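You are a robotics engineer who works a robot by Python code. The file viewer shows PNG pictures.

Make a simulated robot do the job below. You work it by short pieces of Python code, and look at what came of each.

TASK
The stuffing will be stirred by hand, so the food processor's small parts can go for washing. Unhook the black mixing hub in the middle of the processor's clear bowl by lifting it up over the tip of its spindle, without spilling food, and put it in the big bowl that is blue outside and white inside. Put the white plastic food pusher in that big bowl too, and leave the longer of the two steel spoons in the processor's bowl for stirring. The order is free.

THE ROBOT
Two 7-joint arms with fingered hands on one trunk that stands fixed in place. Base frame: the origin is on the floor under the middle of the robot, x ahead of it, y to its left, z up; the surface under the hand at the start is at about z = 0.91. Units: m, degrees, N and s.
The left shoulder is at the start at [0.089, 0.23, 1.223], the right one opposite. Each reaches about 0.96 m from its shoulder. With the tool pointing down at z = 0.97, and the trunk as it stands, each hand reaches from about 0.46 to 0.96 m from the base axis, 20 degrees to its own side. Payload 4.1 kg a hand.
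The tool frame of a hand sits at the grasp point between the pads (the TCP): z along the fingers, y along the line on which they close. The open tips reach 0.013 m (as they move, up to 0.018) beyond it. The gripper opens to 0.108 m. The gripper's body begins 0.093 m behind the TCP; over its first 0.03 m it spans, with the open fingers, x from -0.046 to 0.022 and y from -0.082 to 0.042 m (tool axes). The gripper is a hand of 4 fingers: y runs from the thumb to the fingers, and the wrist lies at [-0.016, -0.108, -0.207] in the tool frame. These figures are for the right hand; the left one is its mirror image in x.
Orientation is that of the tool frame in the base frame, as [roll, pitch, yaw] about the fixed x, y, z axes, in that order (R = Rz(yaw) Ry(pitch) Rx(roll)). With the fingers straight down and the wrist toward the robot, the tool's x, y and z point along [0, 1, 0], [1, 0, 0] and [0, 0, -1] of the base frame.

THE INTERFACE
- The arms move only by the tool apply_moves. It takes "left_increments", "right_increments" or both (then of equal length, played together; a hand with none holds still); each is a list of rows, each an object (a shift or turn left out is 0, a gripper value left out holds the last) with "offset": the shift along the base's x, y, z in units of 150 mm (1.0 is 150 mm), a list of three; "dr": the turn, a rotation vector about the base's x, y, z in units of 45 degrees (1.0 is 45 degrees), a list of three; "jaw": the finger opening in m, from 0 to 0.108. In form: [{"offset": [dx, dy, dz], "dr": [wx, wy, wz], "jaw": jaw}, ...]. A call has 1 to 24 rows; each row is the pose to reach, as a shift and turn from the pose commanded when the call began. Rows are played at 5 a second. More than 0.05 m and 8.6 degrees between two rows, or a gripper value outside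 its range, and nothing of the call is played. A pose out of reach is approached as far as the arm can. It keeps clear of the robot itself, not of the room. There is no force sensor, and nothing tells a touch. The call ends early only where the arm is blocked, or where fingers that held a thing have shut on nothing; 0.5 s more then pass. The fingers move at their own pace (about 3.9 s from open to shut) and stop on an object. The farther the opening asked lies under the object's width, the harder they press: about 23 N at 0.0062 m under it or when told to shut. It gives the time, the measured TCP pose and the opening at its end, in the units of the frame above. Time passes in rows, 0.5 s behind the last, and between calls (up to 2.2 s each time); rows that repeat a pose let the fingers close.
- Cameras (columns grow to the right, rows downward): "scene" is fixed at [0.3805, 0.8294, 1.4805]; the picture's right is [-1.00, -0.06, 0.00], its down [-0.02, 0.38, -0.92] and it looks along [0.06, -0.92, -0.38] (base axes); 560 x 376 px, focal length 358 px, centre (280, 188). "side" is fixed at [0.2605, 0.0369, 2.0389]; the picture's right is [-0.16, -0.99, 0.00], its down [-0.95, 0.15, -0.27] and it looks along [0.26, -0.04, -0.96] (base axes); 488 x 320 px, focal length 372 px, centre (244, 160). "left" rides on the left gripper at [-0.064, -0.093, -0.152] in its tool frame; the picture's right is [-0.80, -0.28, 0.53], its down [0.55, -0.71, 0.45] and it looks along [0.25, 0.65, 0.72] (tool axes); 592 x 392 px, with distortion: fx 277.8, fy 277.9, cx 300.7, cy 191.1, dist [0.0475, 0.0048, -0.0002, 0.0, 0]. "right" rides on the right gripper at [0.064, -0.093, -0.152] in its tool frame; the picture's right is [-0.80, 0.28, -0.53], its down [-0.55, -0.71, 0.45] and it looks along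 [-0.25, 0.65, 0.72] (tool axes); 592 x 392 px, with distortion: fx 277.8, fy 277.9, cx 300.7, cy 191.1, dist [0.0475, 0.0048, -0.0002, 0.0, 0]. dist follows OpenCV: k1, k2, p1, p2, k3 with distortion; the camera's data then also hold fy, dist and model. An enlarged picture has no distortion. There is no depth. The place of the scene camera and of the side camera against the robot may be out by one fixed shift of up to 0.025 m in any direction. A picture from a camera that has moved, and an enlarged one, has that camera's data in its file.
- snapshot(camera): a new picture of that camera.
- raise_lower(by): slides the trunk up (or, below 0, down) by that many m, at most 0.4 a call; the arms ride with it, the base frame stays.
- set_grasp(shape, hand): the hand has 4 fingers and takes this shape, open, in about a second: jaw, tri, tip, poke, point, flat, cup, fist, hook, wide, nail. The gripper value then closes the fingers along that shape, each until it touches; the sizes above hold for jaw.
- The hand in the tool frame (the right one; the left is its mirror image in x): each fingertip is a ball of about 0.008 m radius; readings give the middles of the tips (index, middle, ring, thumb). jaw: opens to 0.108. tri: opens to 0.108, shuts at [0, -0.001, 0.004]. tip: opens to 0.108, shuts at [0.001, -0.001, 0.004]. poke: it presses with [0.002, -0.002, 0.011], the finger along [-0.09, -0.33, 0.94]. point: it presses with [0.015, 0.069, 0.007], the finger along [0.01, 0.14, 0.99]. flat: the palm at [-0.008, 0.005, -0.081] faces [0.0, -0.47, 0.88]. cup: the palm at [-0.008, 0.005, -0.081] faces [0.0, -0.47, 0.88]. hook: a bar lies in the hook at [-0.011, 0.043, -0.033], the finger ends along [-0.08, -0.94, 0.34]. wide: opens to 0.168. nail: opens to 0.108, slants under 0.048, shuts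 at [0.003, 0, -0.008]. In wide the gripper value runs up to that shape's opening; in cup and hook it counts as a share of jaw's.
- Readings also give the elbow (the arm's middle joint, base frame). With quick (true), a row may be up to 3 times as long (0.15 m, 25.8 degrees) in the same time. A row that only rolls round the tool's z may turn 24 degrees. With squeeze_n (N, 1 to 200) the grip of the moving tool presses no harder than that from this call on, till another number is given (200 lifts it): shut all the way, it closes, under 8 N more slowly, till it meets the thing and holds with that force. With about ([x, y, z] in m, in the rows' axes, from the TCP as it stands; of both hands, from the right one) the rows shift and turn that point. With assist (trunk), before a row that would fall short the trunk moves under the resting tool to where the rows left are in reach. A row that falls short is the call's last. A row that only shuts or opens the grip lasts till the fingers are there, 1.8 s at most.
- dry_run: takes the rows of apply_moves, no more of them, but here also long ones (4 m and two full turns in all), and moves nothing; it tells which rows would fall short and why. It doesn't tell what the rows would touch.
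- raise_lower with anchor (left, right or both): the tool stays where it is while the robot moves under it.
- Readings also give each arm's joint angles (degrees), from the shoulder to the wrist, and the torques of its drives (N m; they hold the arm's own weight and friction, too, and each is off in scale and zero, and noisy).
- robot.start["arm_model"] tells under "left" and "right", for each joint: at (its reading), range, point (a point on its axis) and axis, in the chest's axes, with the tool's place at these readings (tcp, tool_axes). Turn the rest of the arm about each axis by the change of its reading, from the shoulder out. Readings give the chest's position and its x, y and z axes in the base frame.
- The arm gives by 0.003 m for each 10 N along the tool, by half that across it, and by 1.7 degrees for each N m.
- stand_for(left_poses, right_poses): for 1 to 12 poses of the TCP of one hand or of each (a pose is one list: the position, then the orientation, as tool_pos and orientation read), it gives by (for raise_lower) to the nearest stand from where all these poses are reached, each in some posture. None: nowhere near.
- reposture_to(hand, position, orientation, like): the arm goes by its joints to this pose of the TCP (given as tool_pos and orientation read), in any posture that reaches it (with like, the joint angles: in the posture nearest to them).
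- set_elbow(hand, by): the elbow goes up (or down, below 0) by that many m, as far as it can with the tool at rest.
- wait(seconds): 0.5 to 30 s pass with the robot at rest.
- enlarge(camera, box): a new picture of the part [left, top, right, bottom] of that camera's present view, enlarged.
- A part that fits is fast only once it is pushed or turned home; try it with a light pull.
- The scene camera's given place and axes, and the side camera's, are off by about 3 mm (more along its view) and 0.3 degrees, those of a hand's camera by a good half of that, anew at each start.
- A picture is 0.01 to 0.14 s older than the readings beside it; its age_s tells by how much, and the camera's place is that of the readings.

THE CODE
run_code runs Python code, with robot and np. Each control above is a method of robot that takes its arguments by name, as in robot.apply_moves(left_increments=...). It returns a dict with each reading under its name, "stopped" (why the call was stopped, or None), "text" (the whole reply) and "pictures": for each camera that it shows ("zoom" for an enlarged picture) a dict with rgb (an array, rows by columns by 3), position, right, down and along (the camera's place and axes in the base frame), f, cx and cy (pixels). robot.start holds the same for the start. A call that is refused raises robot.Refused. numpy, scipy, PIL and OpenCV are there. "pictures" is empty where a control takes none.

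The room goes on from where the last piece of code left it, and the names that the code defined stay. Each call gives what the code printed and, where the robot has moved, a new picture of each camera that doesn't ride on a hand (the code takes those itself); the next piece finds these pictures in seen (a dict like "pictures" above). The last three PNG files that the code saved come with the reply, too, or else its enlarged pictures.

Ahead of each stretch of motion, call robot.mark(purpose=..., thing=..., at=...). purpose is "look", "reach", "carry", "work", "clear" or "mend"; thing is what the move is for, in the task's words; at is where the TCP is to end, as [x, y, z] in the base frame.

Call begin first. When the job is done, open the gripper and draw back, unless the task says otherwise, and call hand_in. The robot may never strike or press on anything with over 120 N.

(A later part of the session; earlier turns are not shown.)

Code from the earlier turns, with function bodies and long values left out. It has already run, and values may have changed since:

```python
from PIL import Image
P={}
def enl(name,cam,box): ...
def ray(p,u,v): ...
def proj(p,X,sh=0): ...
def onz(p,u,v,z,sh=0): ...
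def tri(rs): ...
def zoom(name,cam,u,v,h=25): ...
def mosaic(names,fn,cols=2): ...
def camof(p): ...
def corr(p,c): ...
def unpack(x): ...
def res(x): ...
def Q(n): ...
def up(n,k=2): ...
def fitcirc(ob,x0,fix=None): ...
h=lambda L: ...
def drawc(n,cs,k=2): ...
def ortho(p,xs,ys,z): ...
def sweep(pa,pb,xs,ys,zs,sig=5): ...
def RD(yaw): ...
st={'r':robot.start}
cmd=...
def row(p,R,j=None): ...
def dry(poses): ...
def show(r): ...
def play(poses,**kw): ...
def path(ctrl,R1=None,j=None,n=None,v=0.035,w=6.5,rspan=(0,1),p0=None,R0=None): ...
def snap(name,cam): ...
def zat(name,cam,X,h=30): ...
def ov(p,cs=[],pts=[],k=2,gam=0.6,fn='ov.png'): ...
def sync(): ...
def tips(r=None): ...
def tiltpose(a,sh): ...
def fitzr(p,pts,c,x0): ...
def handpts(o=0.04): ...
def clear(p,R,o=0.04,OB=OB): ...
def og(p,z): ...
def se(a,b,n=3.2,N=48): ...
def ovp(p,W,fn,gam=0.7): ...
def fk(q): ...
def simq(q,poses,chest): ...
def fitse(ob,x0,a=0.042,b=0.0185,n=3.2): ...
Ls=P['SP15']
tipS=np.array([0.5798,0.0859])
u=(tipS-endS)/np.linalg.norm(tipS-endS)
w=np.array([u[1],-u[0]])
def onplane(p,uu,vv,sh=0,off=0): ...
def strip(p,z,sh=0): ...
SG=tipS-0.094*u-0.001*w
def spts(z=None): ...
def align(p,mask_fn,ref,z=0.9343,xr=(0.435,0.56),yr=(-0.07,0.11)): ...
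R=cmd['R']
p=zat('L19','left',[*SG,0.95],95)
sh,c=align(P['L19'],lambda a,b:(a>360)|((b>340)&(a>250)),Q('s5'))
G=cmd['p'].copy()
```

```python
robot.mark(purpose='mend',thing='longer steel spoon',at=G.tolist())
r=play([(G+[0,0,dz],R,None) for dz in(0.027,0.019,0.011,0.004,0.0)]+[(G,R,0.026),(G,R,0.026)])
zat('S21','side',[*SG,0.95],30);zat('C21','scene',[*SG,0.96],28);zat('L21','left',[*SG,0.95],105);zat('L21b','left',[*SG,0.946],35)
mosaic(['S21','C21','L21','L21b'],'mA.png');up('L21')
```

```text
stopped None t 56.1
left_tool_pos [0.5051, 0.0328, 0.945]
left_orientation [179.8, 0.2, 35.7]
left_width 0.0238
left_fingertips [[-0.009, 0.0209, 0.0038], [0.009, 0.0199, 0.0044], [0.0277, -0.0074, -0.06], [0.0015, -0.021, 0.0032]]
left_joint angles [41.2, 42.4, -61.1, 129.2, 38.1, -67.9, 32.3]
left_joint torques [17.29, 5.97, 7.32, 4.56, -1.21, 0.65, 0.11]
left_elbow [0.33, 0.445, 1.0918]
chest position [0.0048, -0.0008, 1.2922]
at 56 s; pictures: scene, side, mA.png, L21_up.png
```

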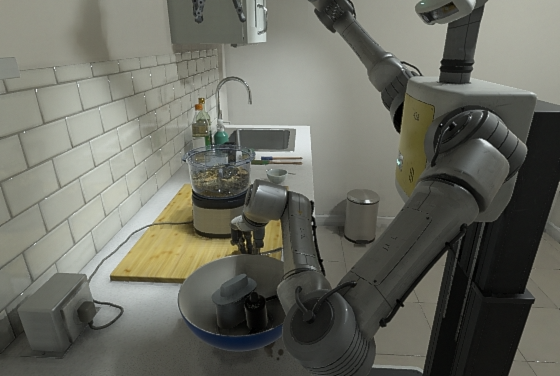

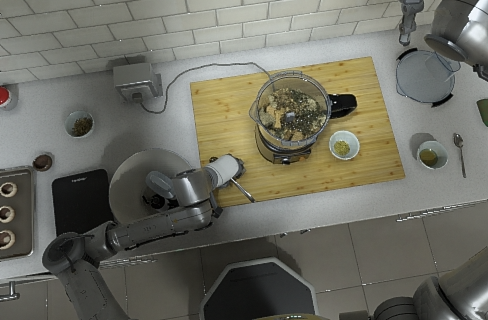

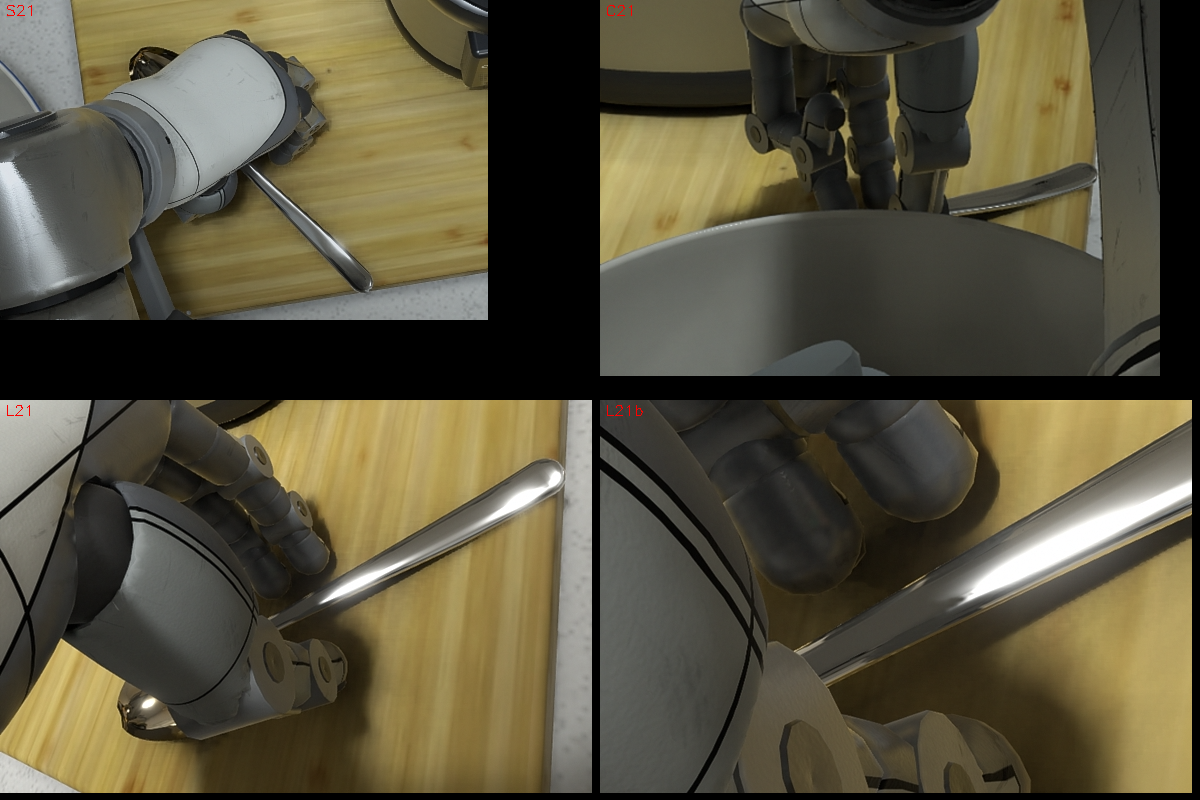

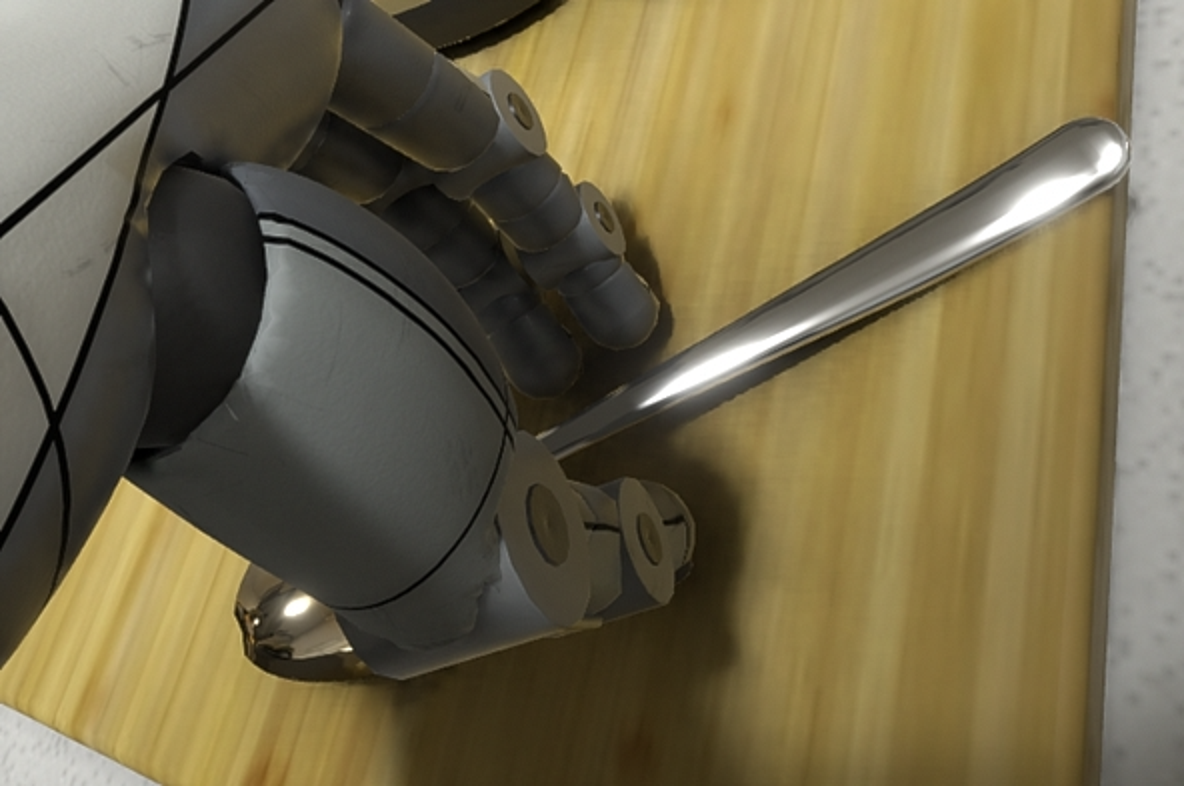

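```python
sh,c=align(P['L21'],lambda a,b:(a>360)|((b>345)&(a>250)),Q('s5'));print(sh,c)
Image.fromarray(np.vstack([strip(Q('S21'),0.948),strip(P['L21'],0.948,sh),strip(Q('S21'),0.937),strip(P['L21'],0.937,sh)])).save('po.png')
sync()
N0=cmd['p']+np.r_[0.012*u,0.03]
robot.mark(purpose='mend',thing='longer steel spoon',at=N0.tolist())
r=play(path([N0],n=3))
r=robot.set_grasp(shape='nail',hand='left');st['r']=r;show(r)
ov(zat('L22','left',[*SG,0.96],120),[],list(tips()),gam=0.8)
zat('C22','scene',[*SG,0.985],28);ov(Q('C22'),[],list(tips()+sh),fn='ov2.png');
```

```text
[-0.0012 -0.0012  0.0043] -0.9302423378364587
stopped None t 57.1
left_tool_pos [0.5146, 0.0405, 0.976]
left_orientation [179.8, 0.3, 35.7]
left_width 0.0238
left_fingertips [[-0.009, 0.0209, 0.0038], [0.009, 0.0199, 0.0044], [0.0277, -0.0074, -0.06], [0.0015, -0.021, 0.0032]]
left_joint angles [44.1, 44.1, -58.8, 130.5, 42.8, -69.1, 32.4]
left_joint torques [17.89, 6.73, 7.83, 4.21, -1.19, 0.59, 0.1]
left_elbow [0.3442, 0.4527, 1.1128]
chest position [0.0049, -0.0008, 1.2922]
stopped None t 58.0
left_tool_pos [0.5148, 0.0406, 0.9759]
left_orientation [179.8, 0.2, 35.7]
left_width 0.1078
left_fingertips [[-0.0012, 0.06, 0.0033], [0.0101, -0.0037, -0.0471], [0.0277, -0.0074, -0.06], [0.0067, -0.0603, 0.0024]]
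left_joint angles [44.1, 44.1, -58.8, 130.5, 42.7, -69.2, 32.4]
left_joint torques [17.57, 6.04, 7.76, 4.08, -1.25, 0.68, 0.07]
left_elbow [0.3442, 0.4527, 1.1128]
chest position [0.0048, -0.0008, 1.2922]
at 58 s; pictures: scene, side, po.png, ov.png, ov2.png
```

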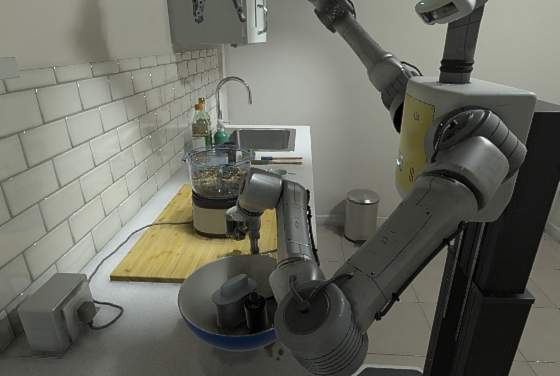

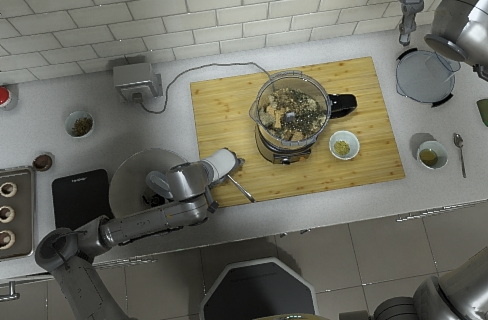

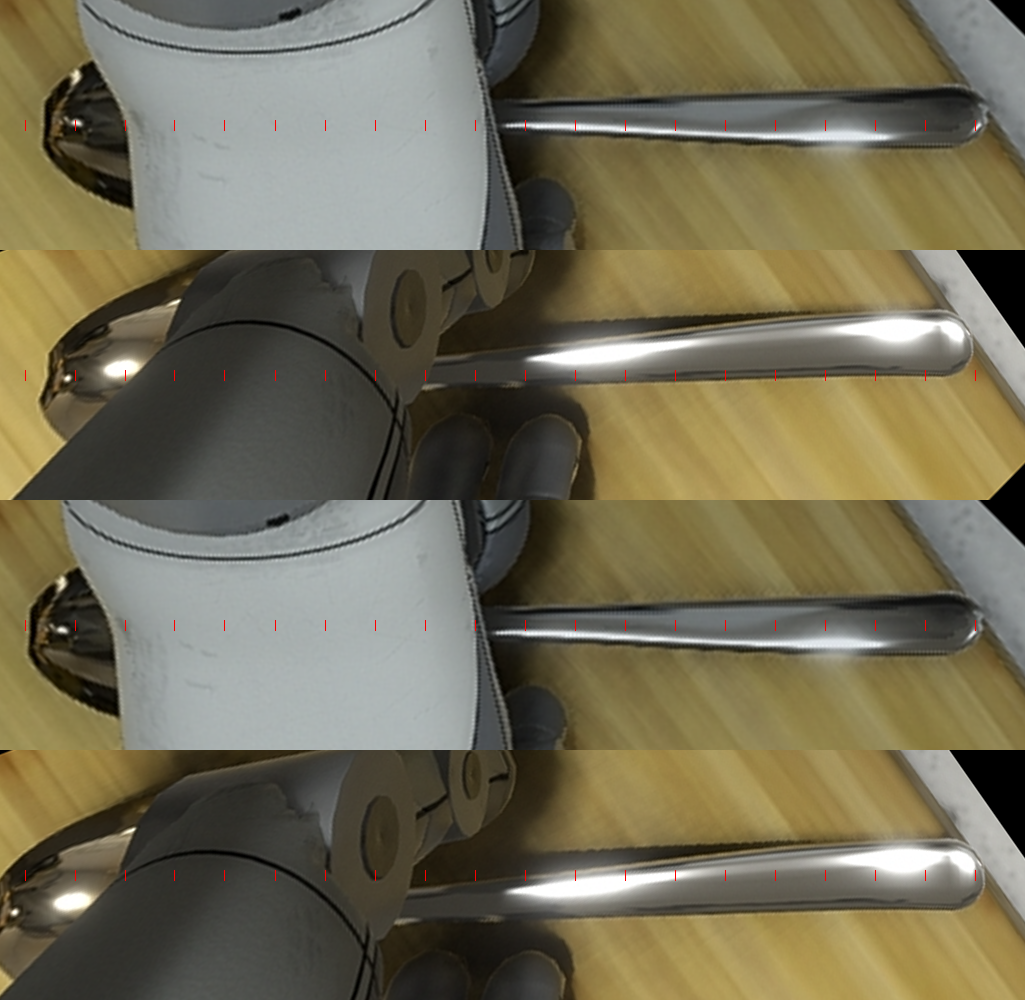

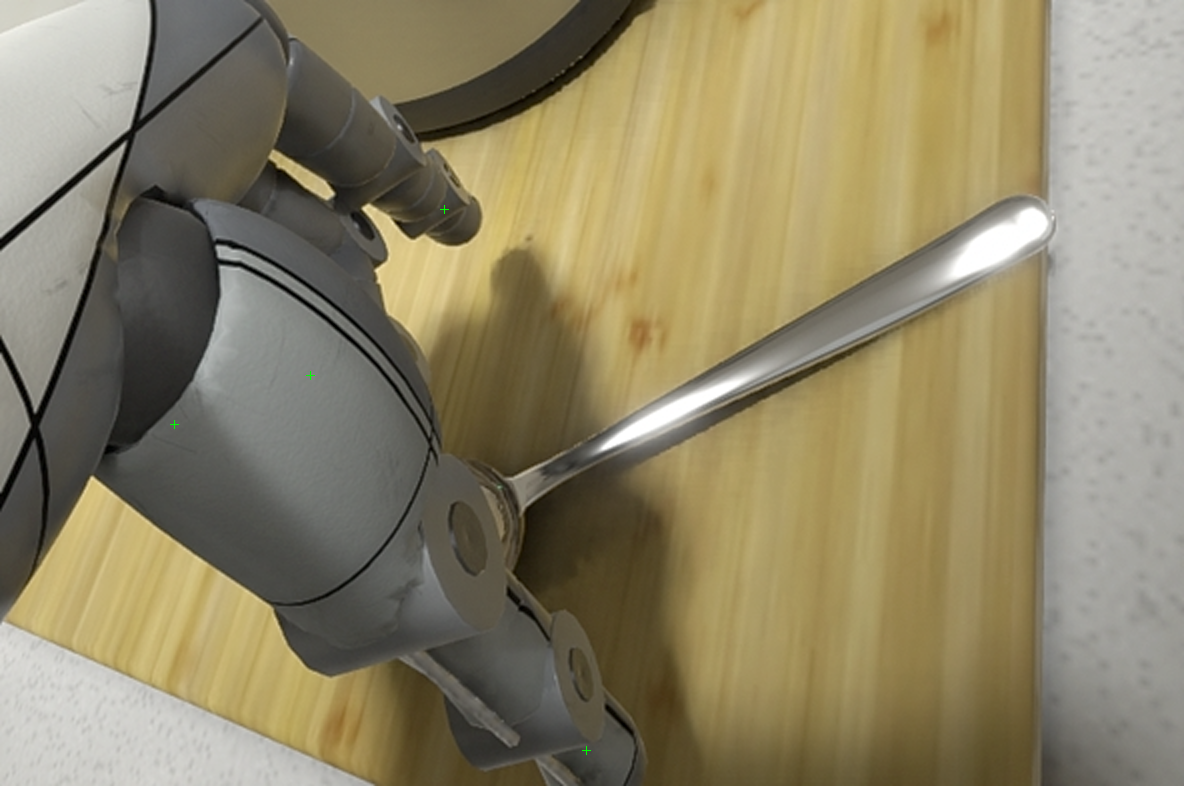

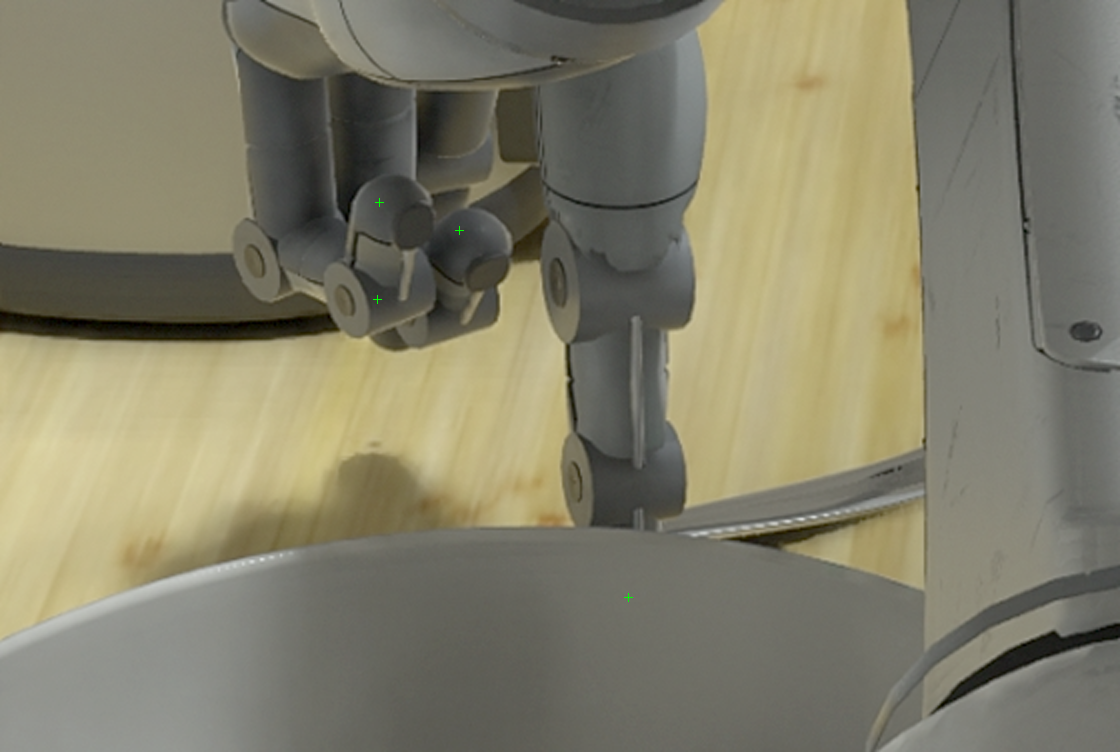

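```python
q=cmd['p'].copy()
r=play([(q,R,0.017)]*2)
if r['left_width']>0.022:
    r=robot.wait(seconds=1.0);st['r']=r;show(r)
p=zat('L23','left',[*SG,0.96],105)
sh,c=align(p,lambda a,b:(a>330)|((b>345)&(a>250)),Q('s5'));print(sh,c)
tp=np.array(r['left_tool_pos'])
ov(p,[],list(tips()),gam=0.8)
ov(zat('L23b','left',tp+[0,0,0.005],40),[],list(tips()),gam=0.6,fn='ov3.png')
zat('C23','scene',tp+[0,0,0.012],13);ov(Q('C23'),[],list(tips()+sh),fn='ov2.png',gam=0.5);print(tips()+sh)
```

```text
stopped None t 60.7
left_tool_pos [0.5148, 0.0406, 0.9758]
left_orientation [179.8, 0.2, 35.7]
left_width 0.0158
left_fingertips [[-0.002, 0.0163, -0.0075], [0.0088, -0.0038, -0.051], [0.0266, -0.0081, -0.0594], [-0.0009, -0.0169, -0.0092]]
left_joint angles [44.1, 44.1, -58.8, 130.5, 42.8, -69.2, 32.4]
left_joint torques [17.53, 6.4, 7.65, 4.16, -1.24, 0.66, 0.09]
left_elbow [0.3442, 0.4527, 1.1128]
chest position [0.0049, -0.0008, 1.2922]
[-0.0007 -0.0017  0.004 ] -0.9168127242431996
[[0.522  0.0246 0.9873]
 [0.519  0.0474 1.0307]
 [0.531  0.0613 1.0391]
 [0.5035 0.0522 0.9889]]
at 61 s; pictures: scene, side, ov.png, ov3.png, ov2.png
```

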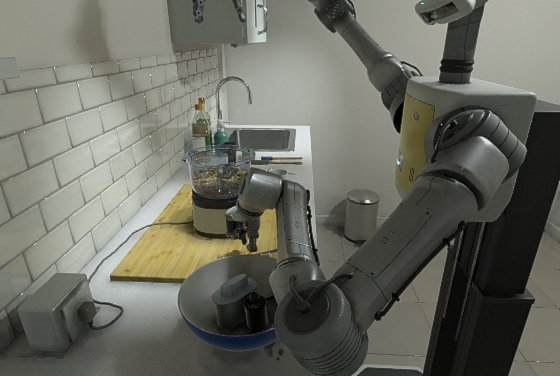

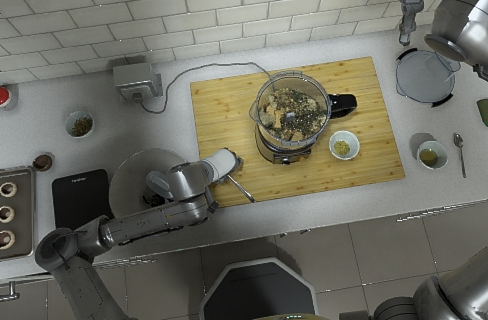

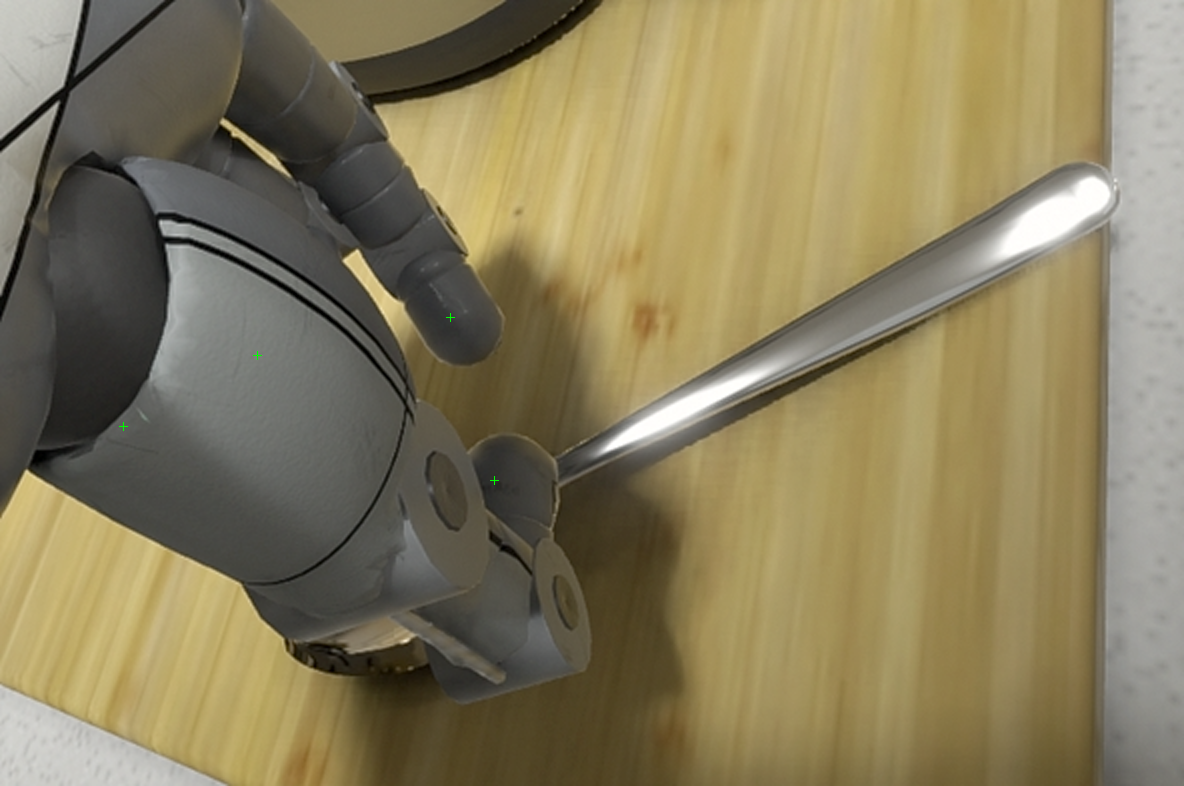

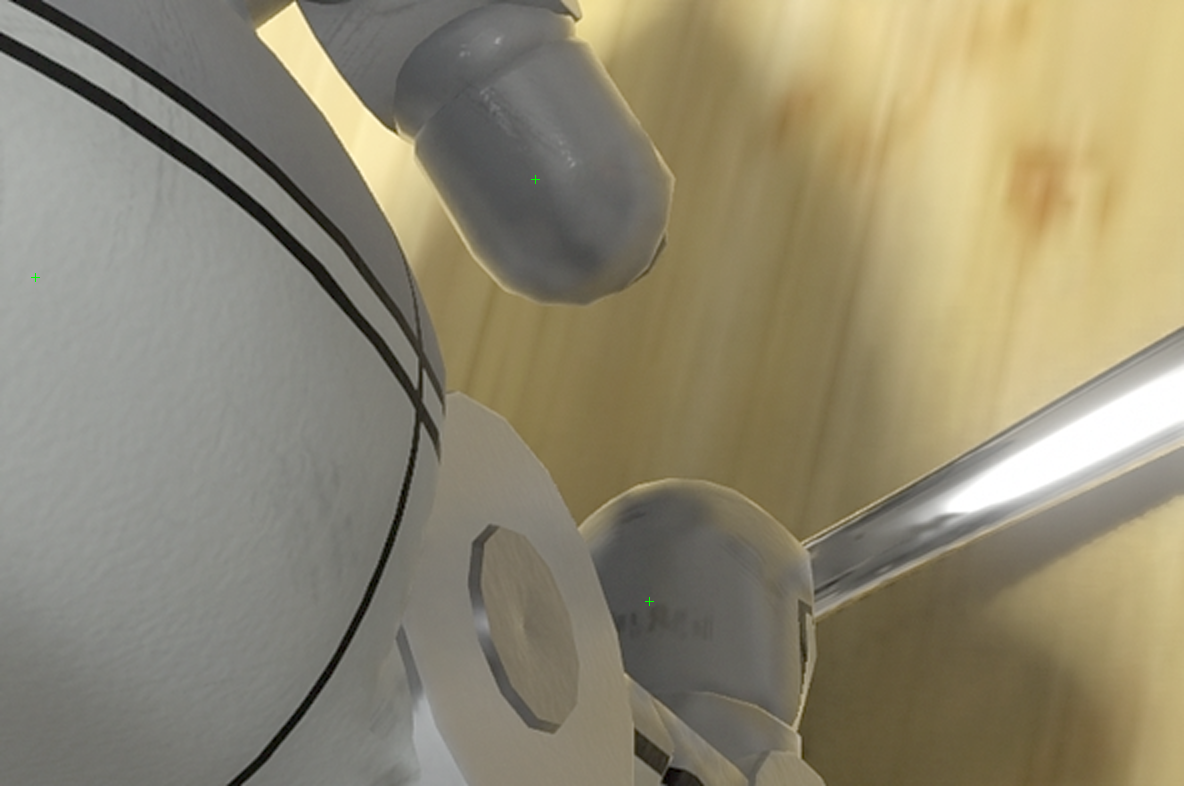

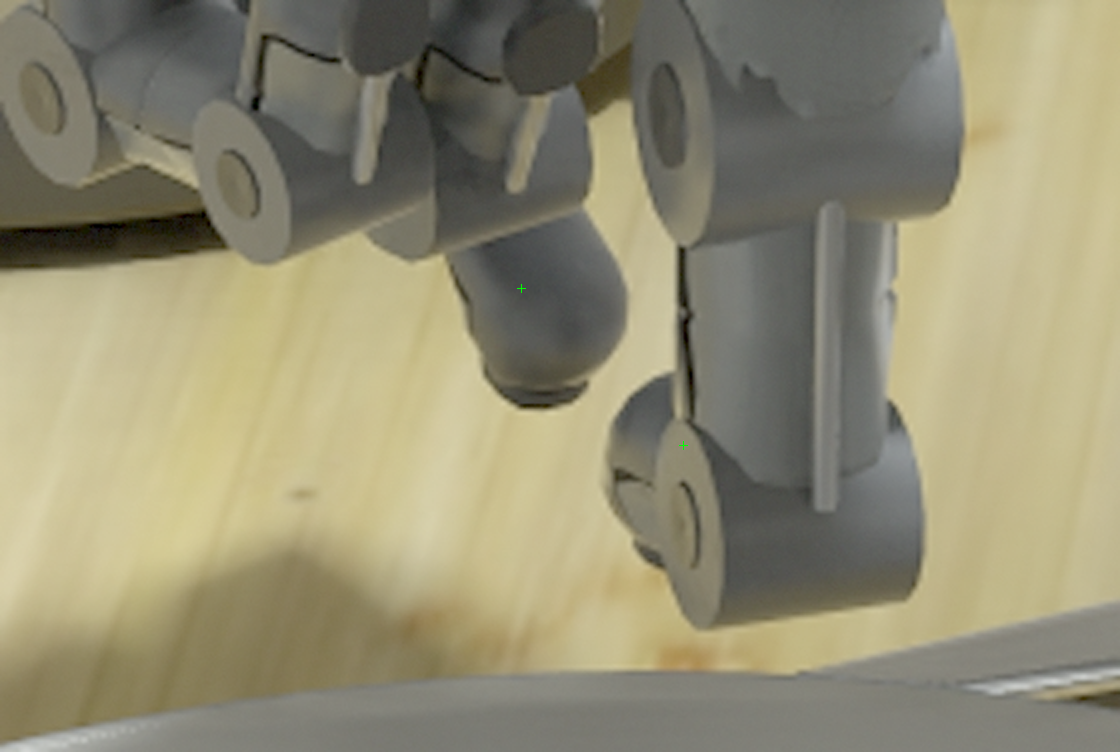

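```python
def rs(p,a,b,s): o,d=ray(p,a/2,b/2);return o+s,d
bi=tri([rs(P['L23b'],568,196,sh),rs(Q('C23'),550,307,0)]);bt=tri([rs(P['L23b'],690,598,sh),rs(Q('C23'),690,458,0)]);print(bi,bt)
for b in(bi[0],bt[0]): print('s,w,z',(tipS-b[:2])@u,(b[:2]-tipS)@w,b[2])
for a in[(570,467),(620,433),(680,403),(760,358),(900,279),(1000,228),(1085,190)]: print(a,np.round(onplane(P['L23'],a[0]/2,a[1]/2,sh,-0.0013),4))
sh22,c=align(P['L22'],lambda a,b:(a>330)|((b<200)&(a>255)&(b>75)),Q('s5'));print(sh22,c)
for a in[(515,493),(545,475),(580,456),(640,425),(720,383)]: print(a,np.round(onplane(P['L22'],a[0]/2,a[1]/2,sh22,-0.0013),4))
sh15,c=align(P['SP15'],lambda a,b:(b>100)&(b<285)&(a<540),Q('s5'));print(sh15,c)
for a in[(395,468),(450,440),(500,419),(560,399),(620,379),(700,353),(900,288),(1100,215)]: print(a,np.round(onplane(Ls,a[0]/2,a[1]/2,sh15,-0.0013),4))
Image.fromarray(np.vstack([strip(Q('S21'),0.949),strip(P['L22'],0.949,sh22),strip(P['L23'],0.949,sh),strip(Q('s5'),0.949),strip(Ls,0.949,sh15)])).save('po.png')
```

```text
(array([0.5195, 0.0253, 0.9861]), [np.float64(0.00020049487395375722), np.float64(0.0002004948739535968)]) (array([0.5028, 0.051 , 0.9866]), [np.float64(0.0004880885691819787), np.float64(0.0004880885691817914)])
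s,w,z 0.08433997580867841 0.013873105431221392 0.9861356061729427
s,w,z 0.08286337266207489 -0.016791326906850697 0.9865956538354969
(570, 467) [0.0798 0.9485]
(620, 433) [0.0924 0.9501]
(680, 403) [0.1051 0.9482]
(760, 358) [0.1225 0.9474]
(900, 279) [0.1514 0.9462]
(1000, 228) [0.1706 0.9435]
(1085, 190) [0.1863 0.9396]
[-0.0008 -0.0012  0.004 ] -0.9452823811351327
(515, 493) [0.0637 0.9494]
(545, 475) [0.0721 0.9495]
(580, 456) [0.0813 0.9488]
(640, 425) [0.0965 0.947 ]
(720, 383) [0.1162 0.9449]
[-0.0007 -0.0007  0.0042] -0.9261537515944209
(395, 468) [0.0627 0.9496]
(450, 440) [0.0726 0.9503]
(500, 419) [0.0811 0.9499]
(560, 399) [0.0908 0.9484]
(620, 379) [0.1003 0.9469]
(700, 353) [0.1126 0.9448]
(900, 288) [0.1417 0.9398]
(1100, 215) [0.1689 0.9367]
at 61 s; pictures: po.png
```

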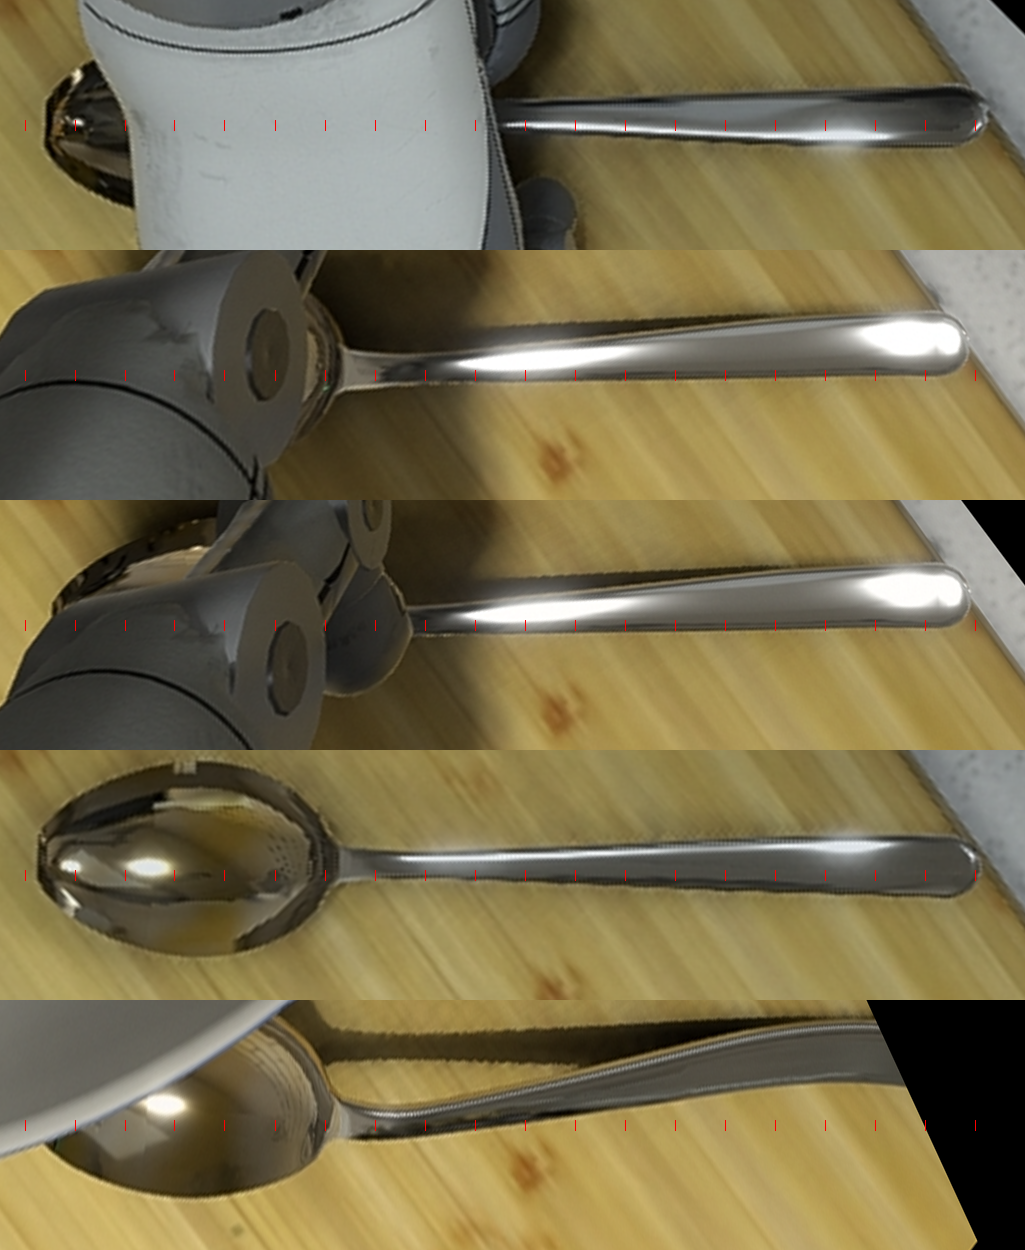

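```python
sync()
G=cmd['p']+np.r_[0.001*u,-0.0325]
robot.mark(purpose='mend',thing='longer steel spoon',at=G.tolist())
b0=(bi[0]+bt[0])/2-(P['L23']['position']+sh)
r=play(path([G],n=5))
p=zat('L24','left',[*SG,0.95],105)
sh,c=align(p,lambda a,b:(a>340)|((b>355)&(a>250)),Q('s5'));print(sh,c)
b=p['position']+sh+b0;print('mid s,w,z',(tipS-b[:2])@u,(b[:2]-tipS)@w,b[2])
ov(zat('L24b','left',np.array(r['left_tool_pos'])+[0,0,0.005],40),[],list(tips()),gam=0.6);
```

```text
stopped None t 61.9
left_tool_pos [0.5161, 0.0416, 0.9426]
left_orientation [179.8, 0.3, 35.7]
left_width 0.0157
left_fingertips [[-0.002, 0.0163, -0.0075], [0.0088, -0.0038, -0.051], [0.0266, -0.0081, -0.0594], [-0.0012, -0.0169, -0.0073]]
left_joint angles [41.2, 43.2, -60.5, 127.7, 39.5, -66.3, 30.5]
left_joint torques [17.05, 6.79, 7.63, 4.76, -1.3, 0.74, 0.03]
left_elbow [0.3291, 0.4503, 1.0942]
chest position [0.0048, -0.0007, 1.2922]
[-0.0018 -0.0019  0.0028] -0.766511774102682
mid s,w,z 0.0819022628199317 -0.0018590282836477465 0.9539305914593161
at 62 s; pictures: scene, side, ov.png
```

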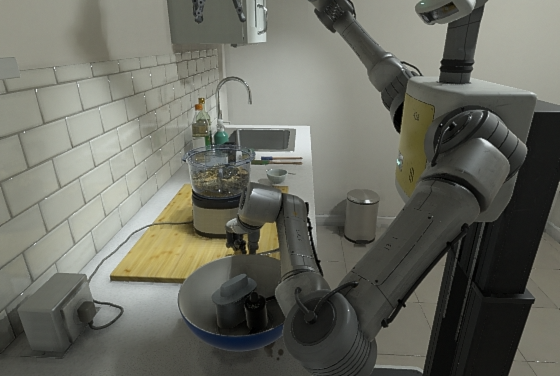

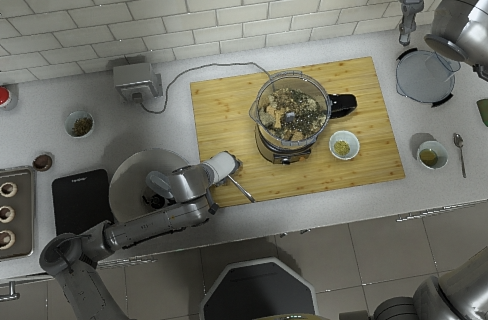

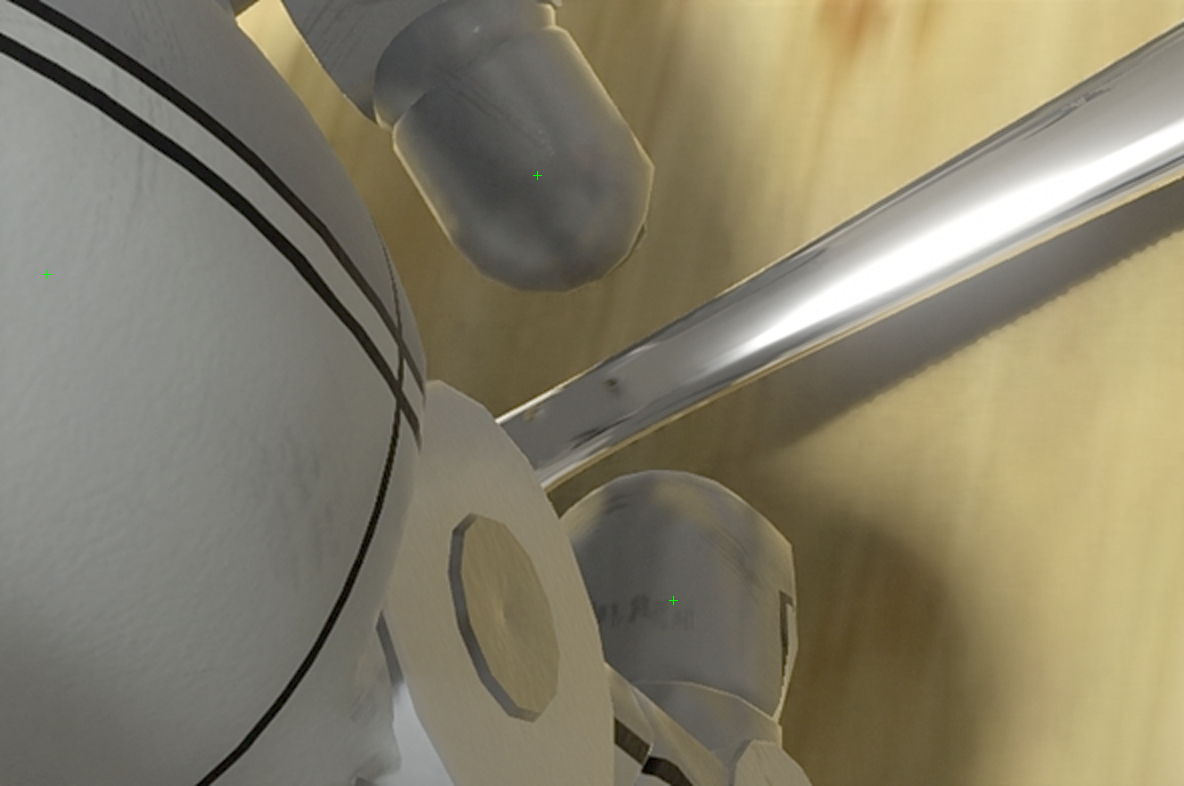

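```python
r=play([(G,R,0.0),(G,R,0.0)],squeeze_n=5)
ov(zat('L25b','left',np.array(r['left_tool_pos'])+[0,0,0.005],40),[],list(tips()),gam=0.6)
ov(zat('L25','left',[*SG,0.95],105),fn='ov2.png',gam=0.8);
```

```text
stopped None t 63.2
left_tool_pos [0.5161, 0.042, 0.9436]
left_orientation [179.5, 0.3, 35.7]
left_width 0.0003
left_fingertips [[-0.0032, 0.0069, -0.0092], [0.0098, -0.0044, -0.0549], [0.0275, -0.0078, -0.0623], [-0.0021, -0.0064, -0.0091]]
left_joint angles [41.2, 43.3, -60.4, 127.8, 39.6, -66.3, 30.6]
left_joint torques [16.7, 6.65, 6.81, 4.05, -0.92, 0.47, 0.05]
left_elbow [0.3291, 0.4503, 1.0942]
chest position [0.0046, -0.0008, 1.2922]
at 63 s; pictures: scene, side, ov.png, ov2.png
```

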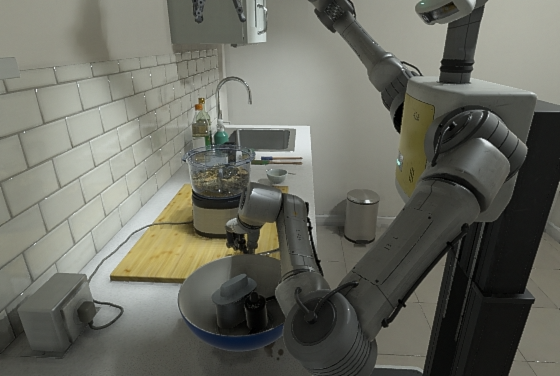

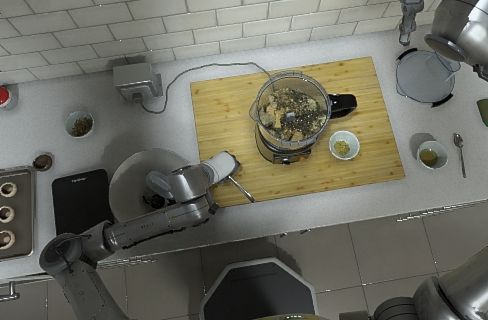

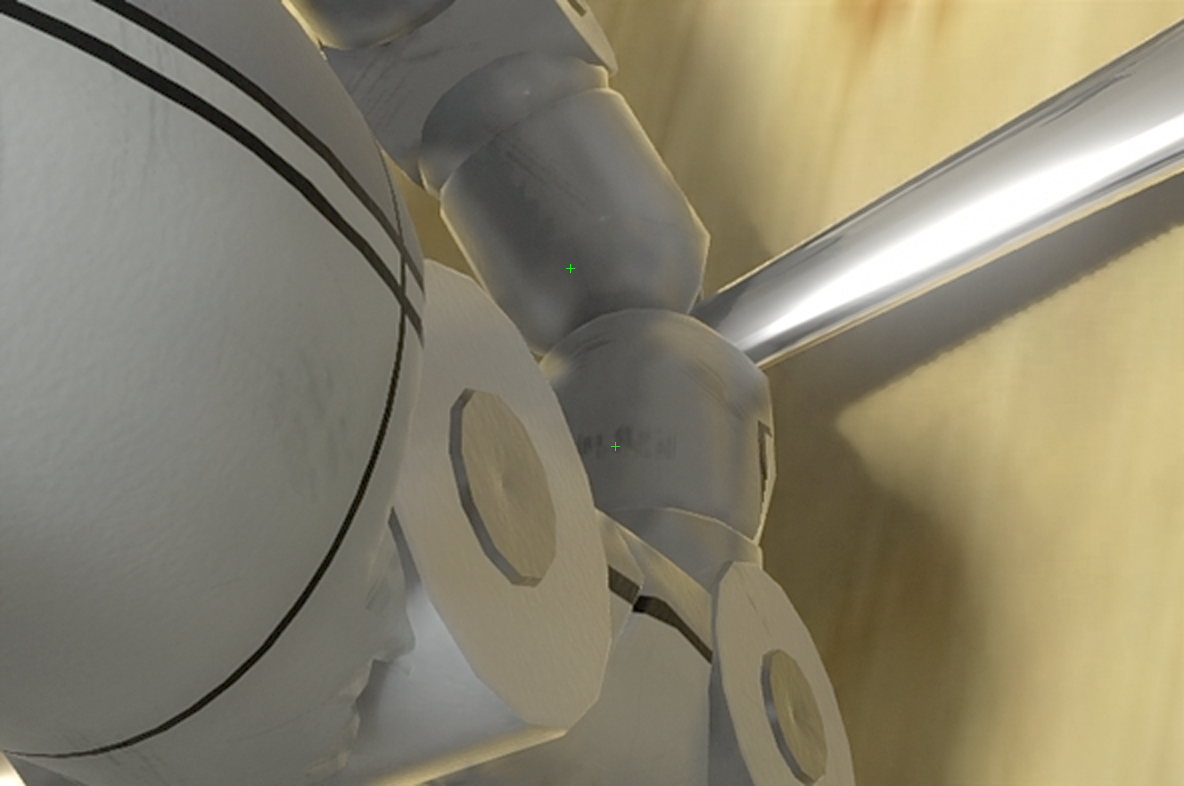

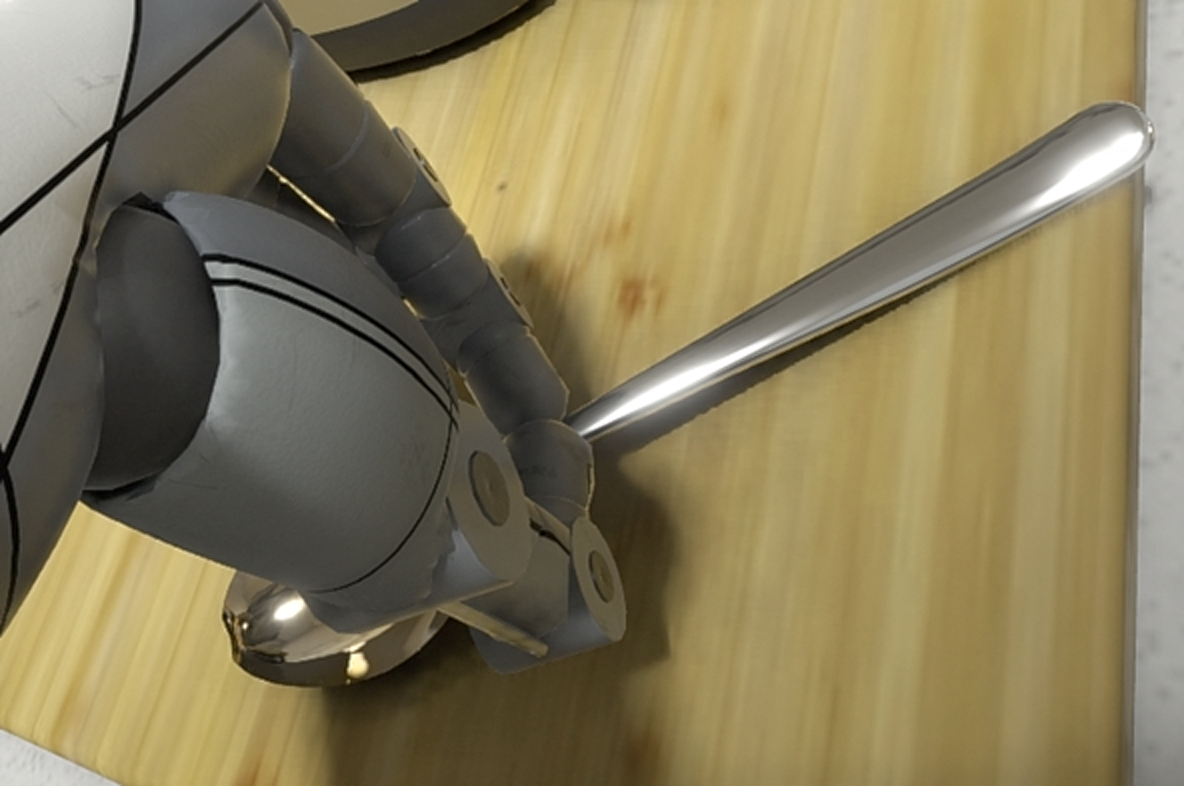

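```python
robot.mark(purpose='carry',thing='longer steel spoon',at=[0.605,-0.185,1.14])
r=play([(G+[0,0,dz],R,None) for dz in(0.005,0.013,0.021,0.029,0.036,0.04)])
tp=np.array(r['left_tool_pos'])
zat('S26','side',tp,30);zat('C26','scene',tp+[0,0,0.01],28);zat('L26','left',tp,105);zat('L26b','left',tp,35)
mosaic(['S26','C26','L26','L26b'],'mA.png')
ov(zat('C26b','scene',tp+[0,0,0.01],13),gam=0.6);
```

```text
stopped None t 64.8
left_tool_pos [0.5152, 0.0403, 0.9837]
left_orientation [179.7, 0.2, 35.8]
left_width 0.0003
left_fingertips [[-0.003, 0.0063, -0.0083], [0.0097, -0.0028, -0.0617], [0.0265, -0.0064, -0.0688], [-0.0016, -0.006, -0.0082]]
left_joint angles [44.6, 44.5, -58.1, 131.1, 43.8, -69.7, 32.6]
left_joint torques [18.39, 5.99, 7.87, 4.0, -1.19, 0.62, 0.12]
left_elbow [0.3481, 0.4521, 1.115]
chest position [0.0049, -0.0008, 1.2922]
at 65 s; pictures: scene, side, mA.png, ov.png
```

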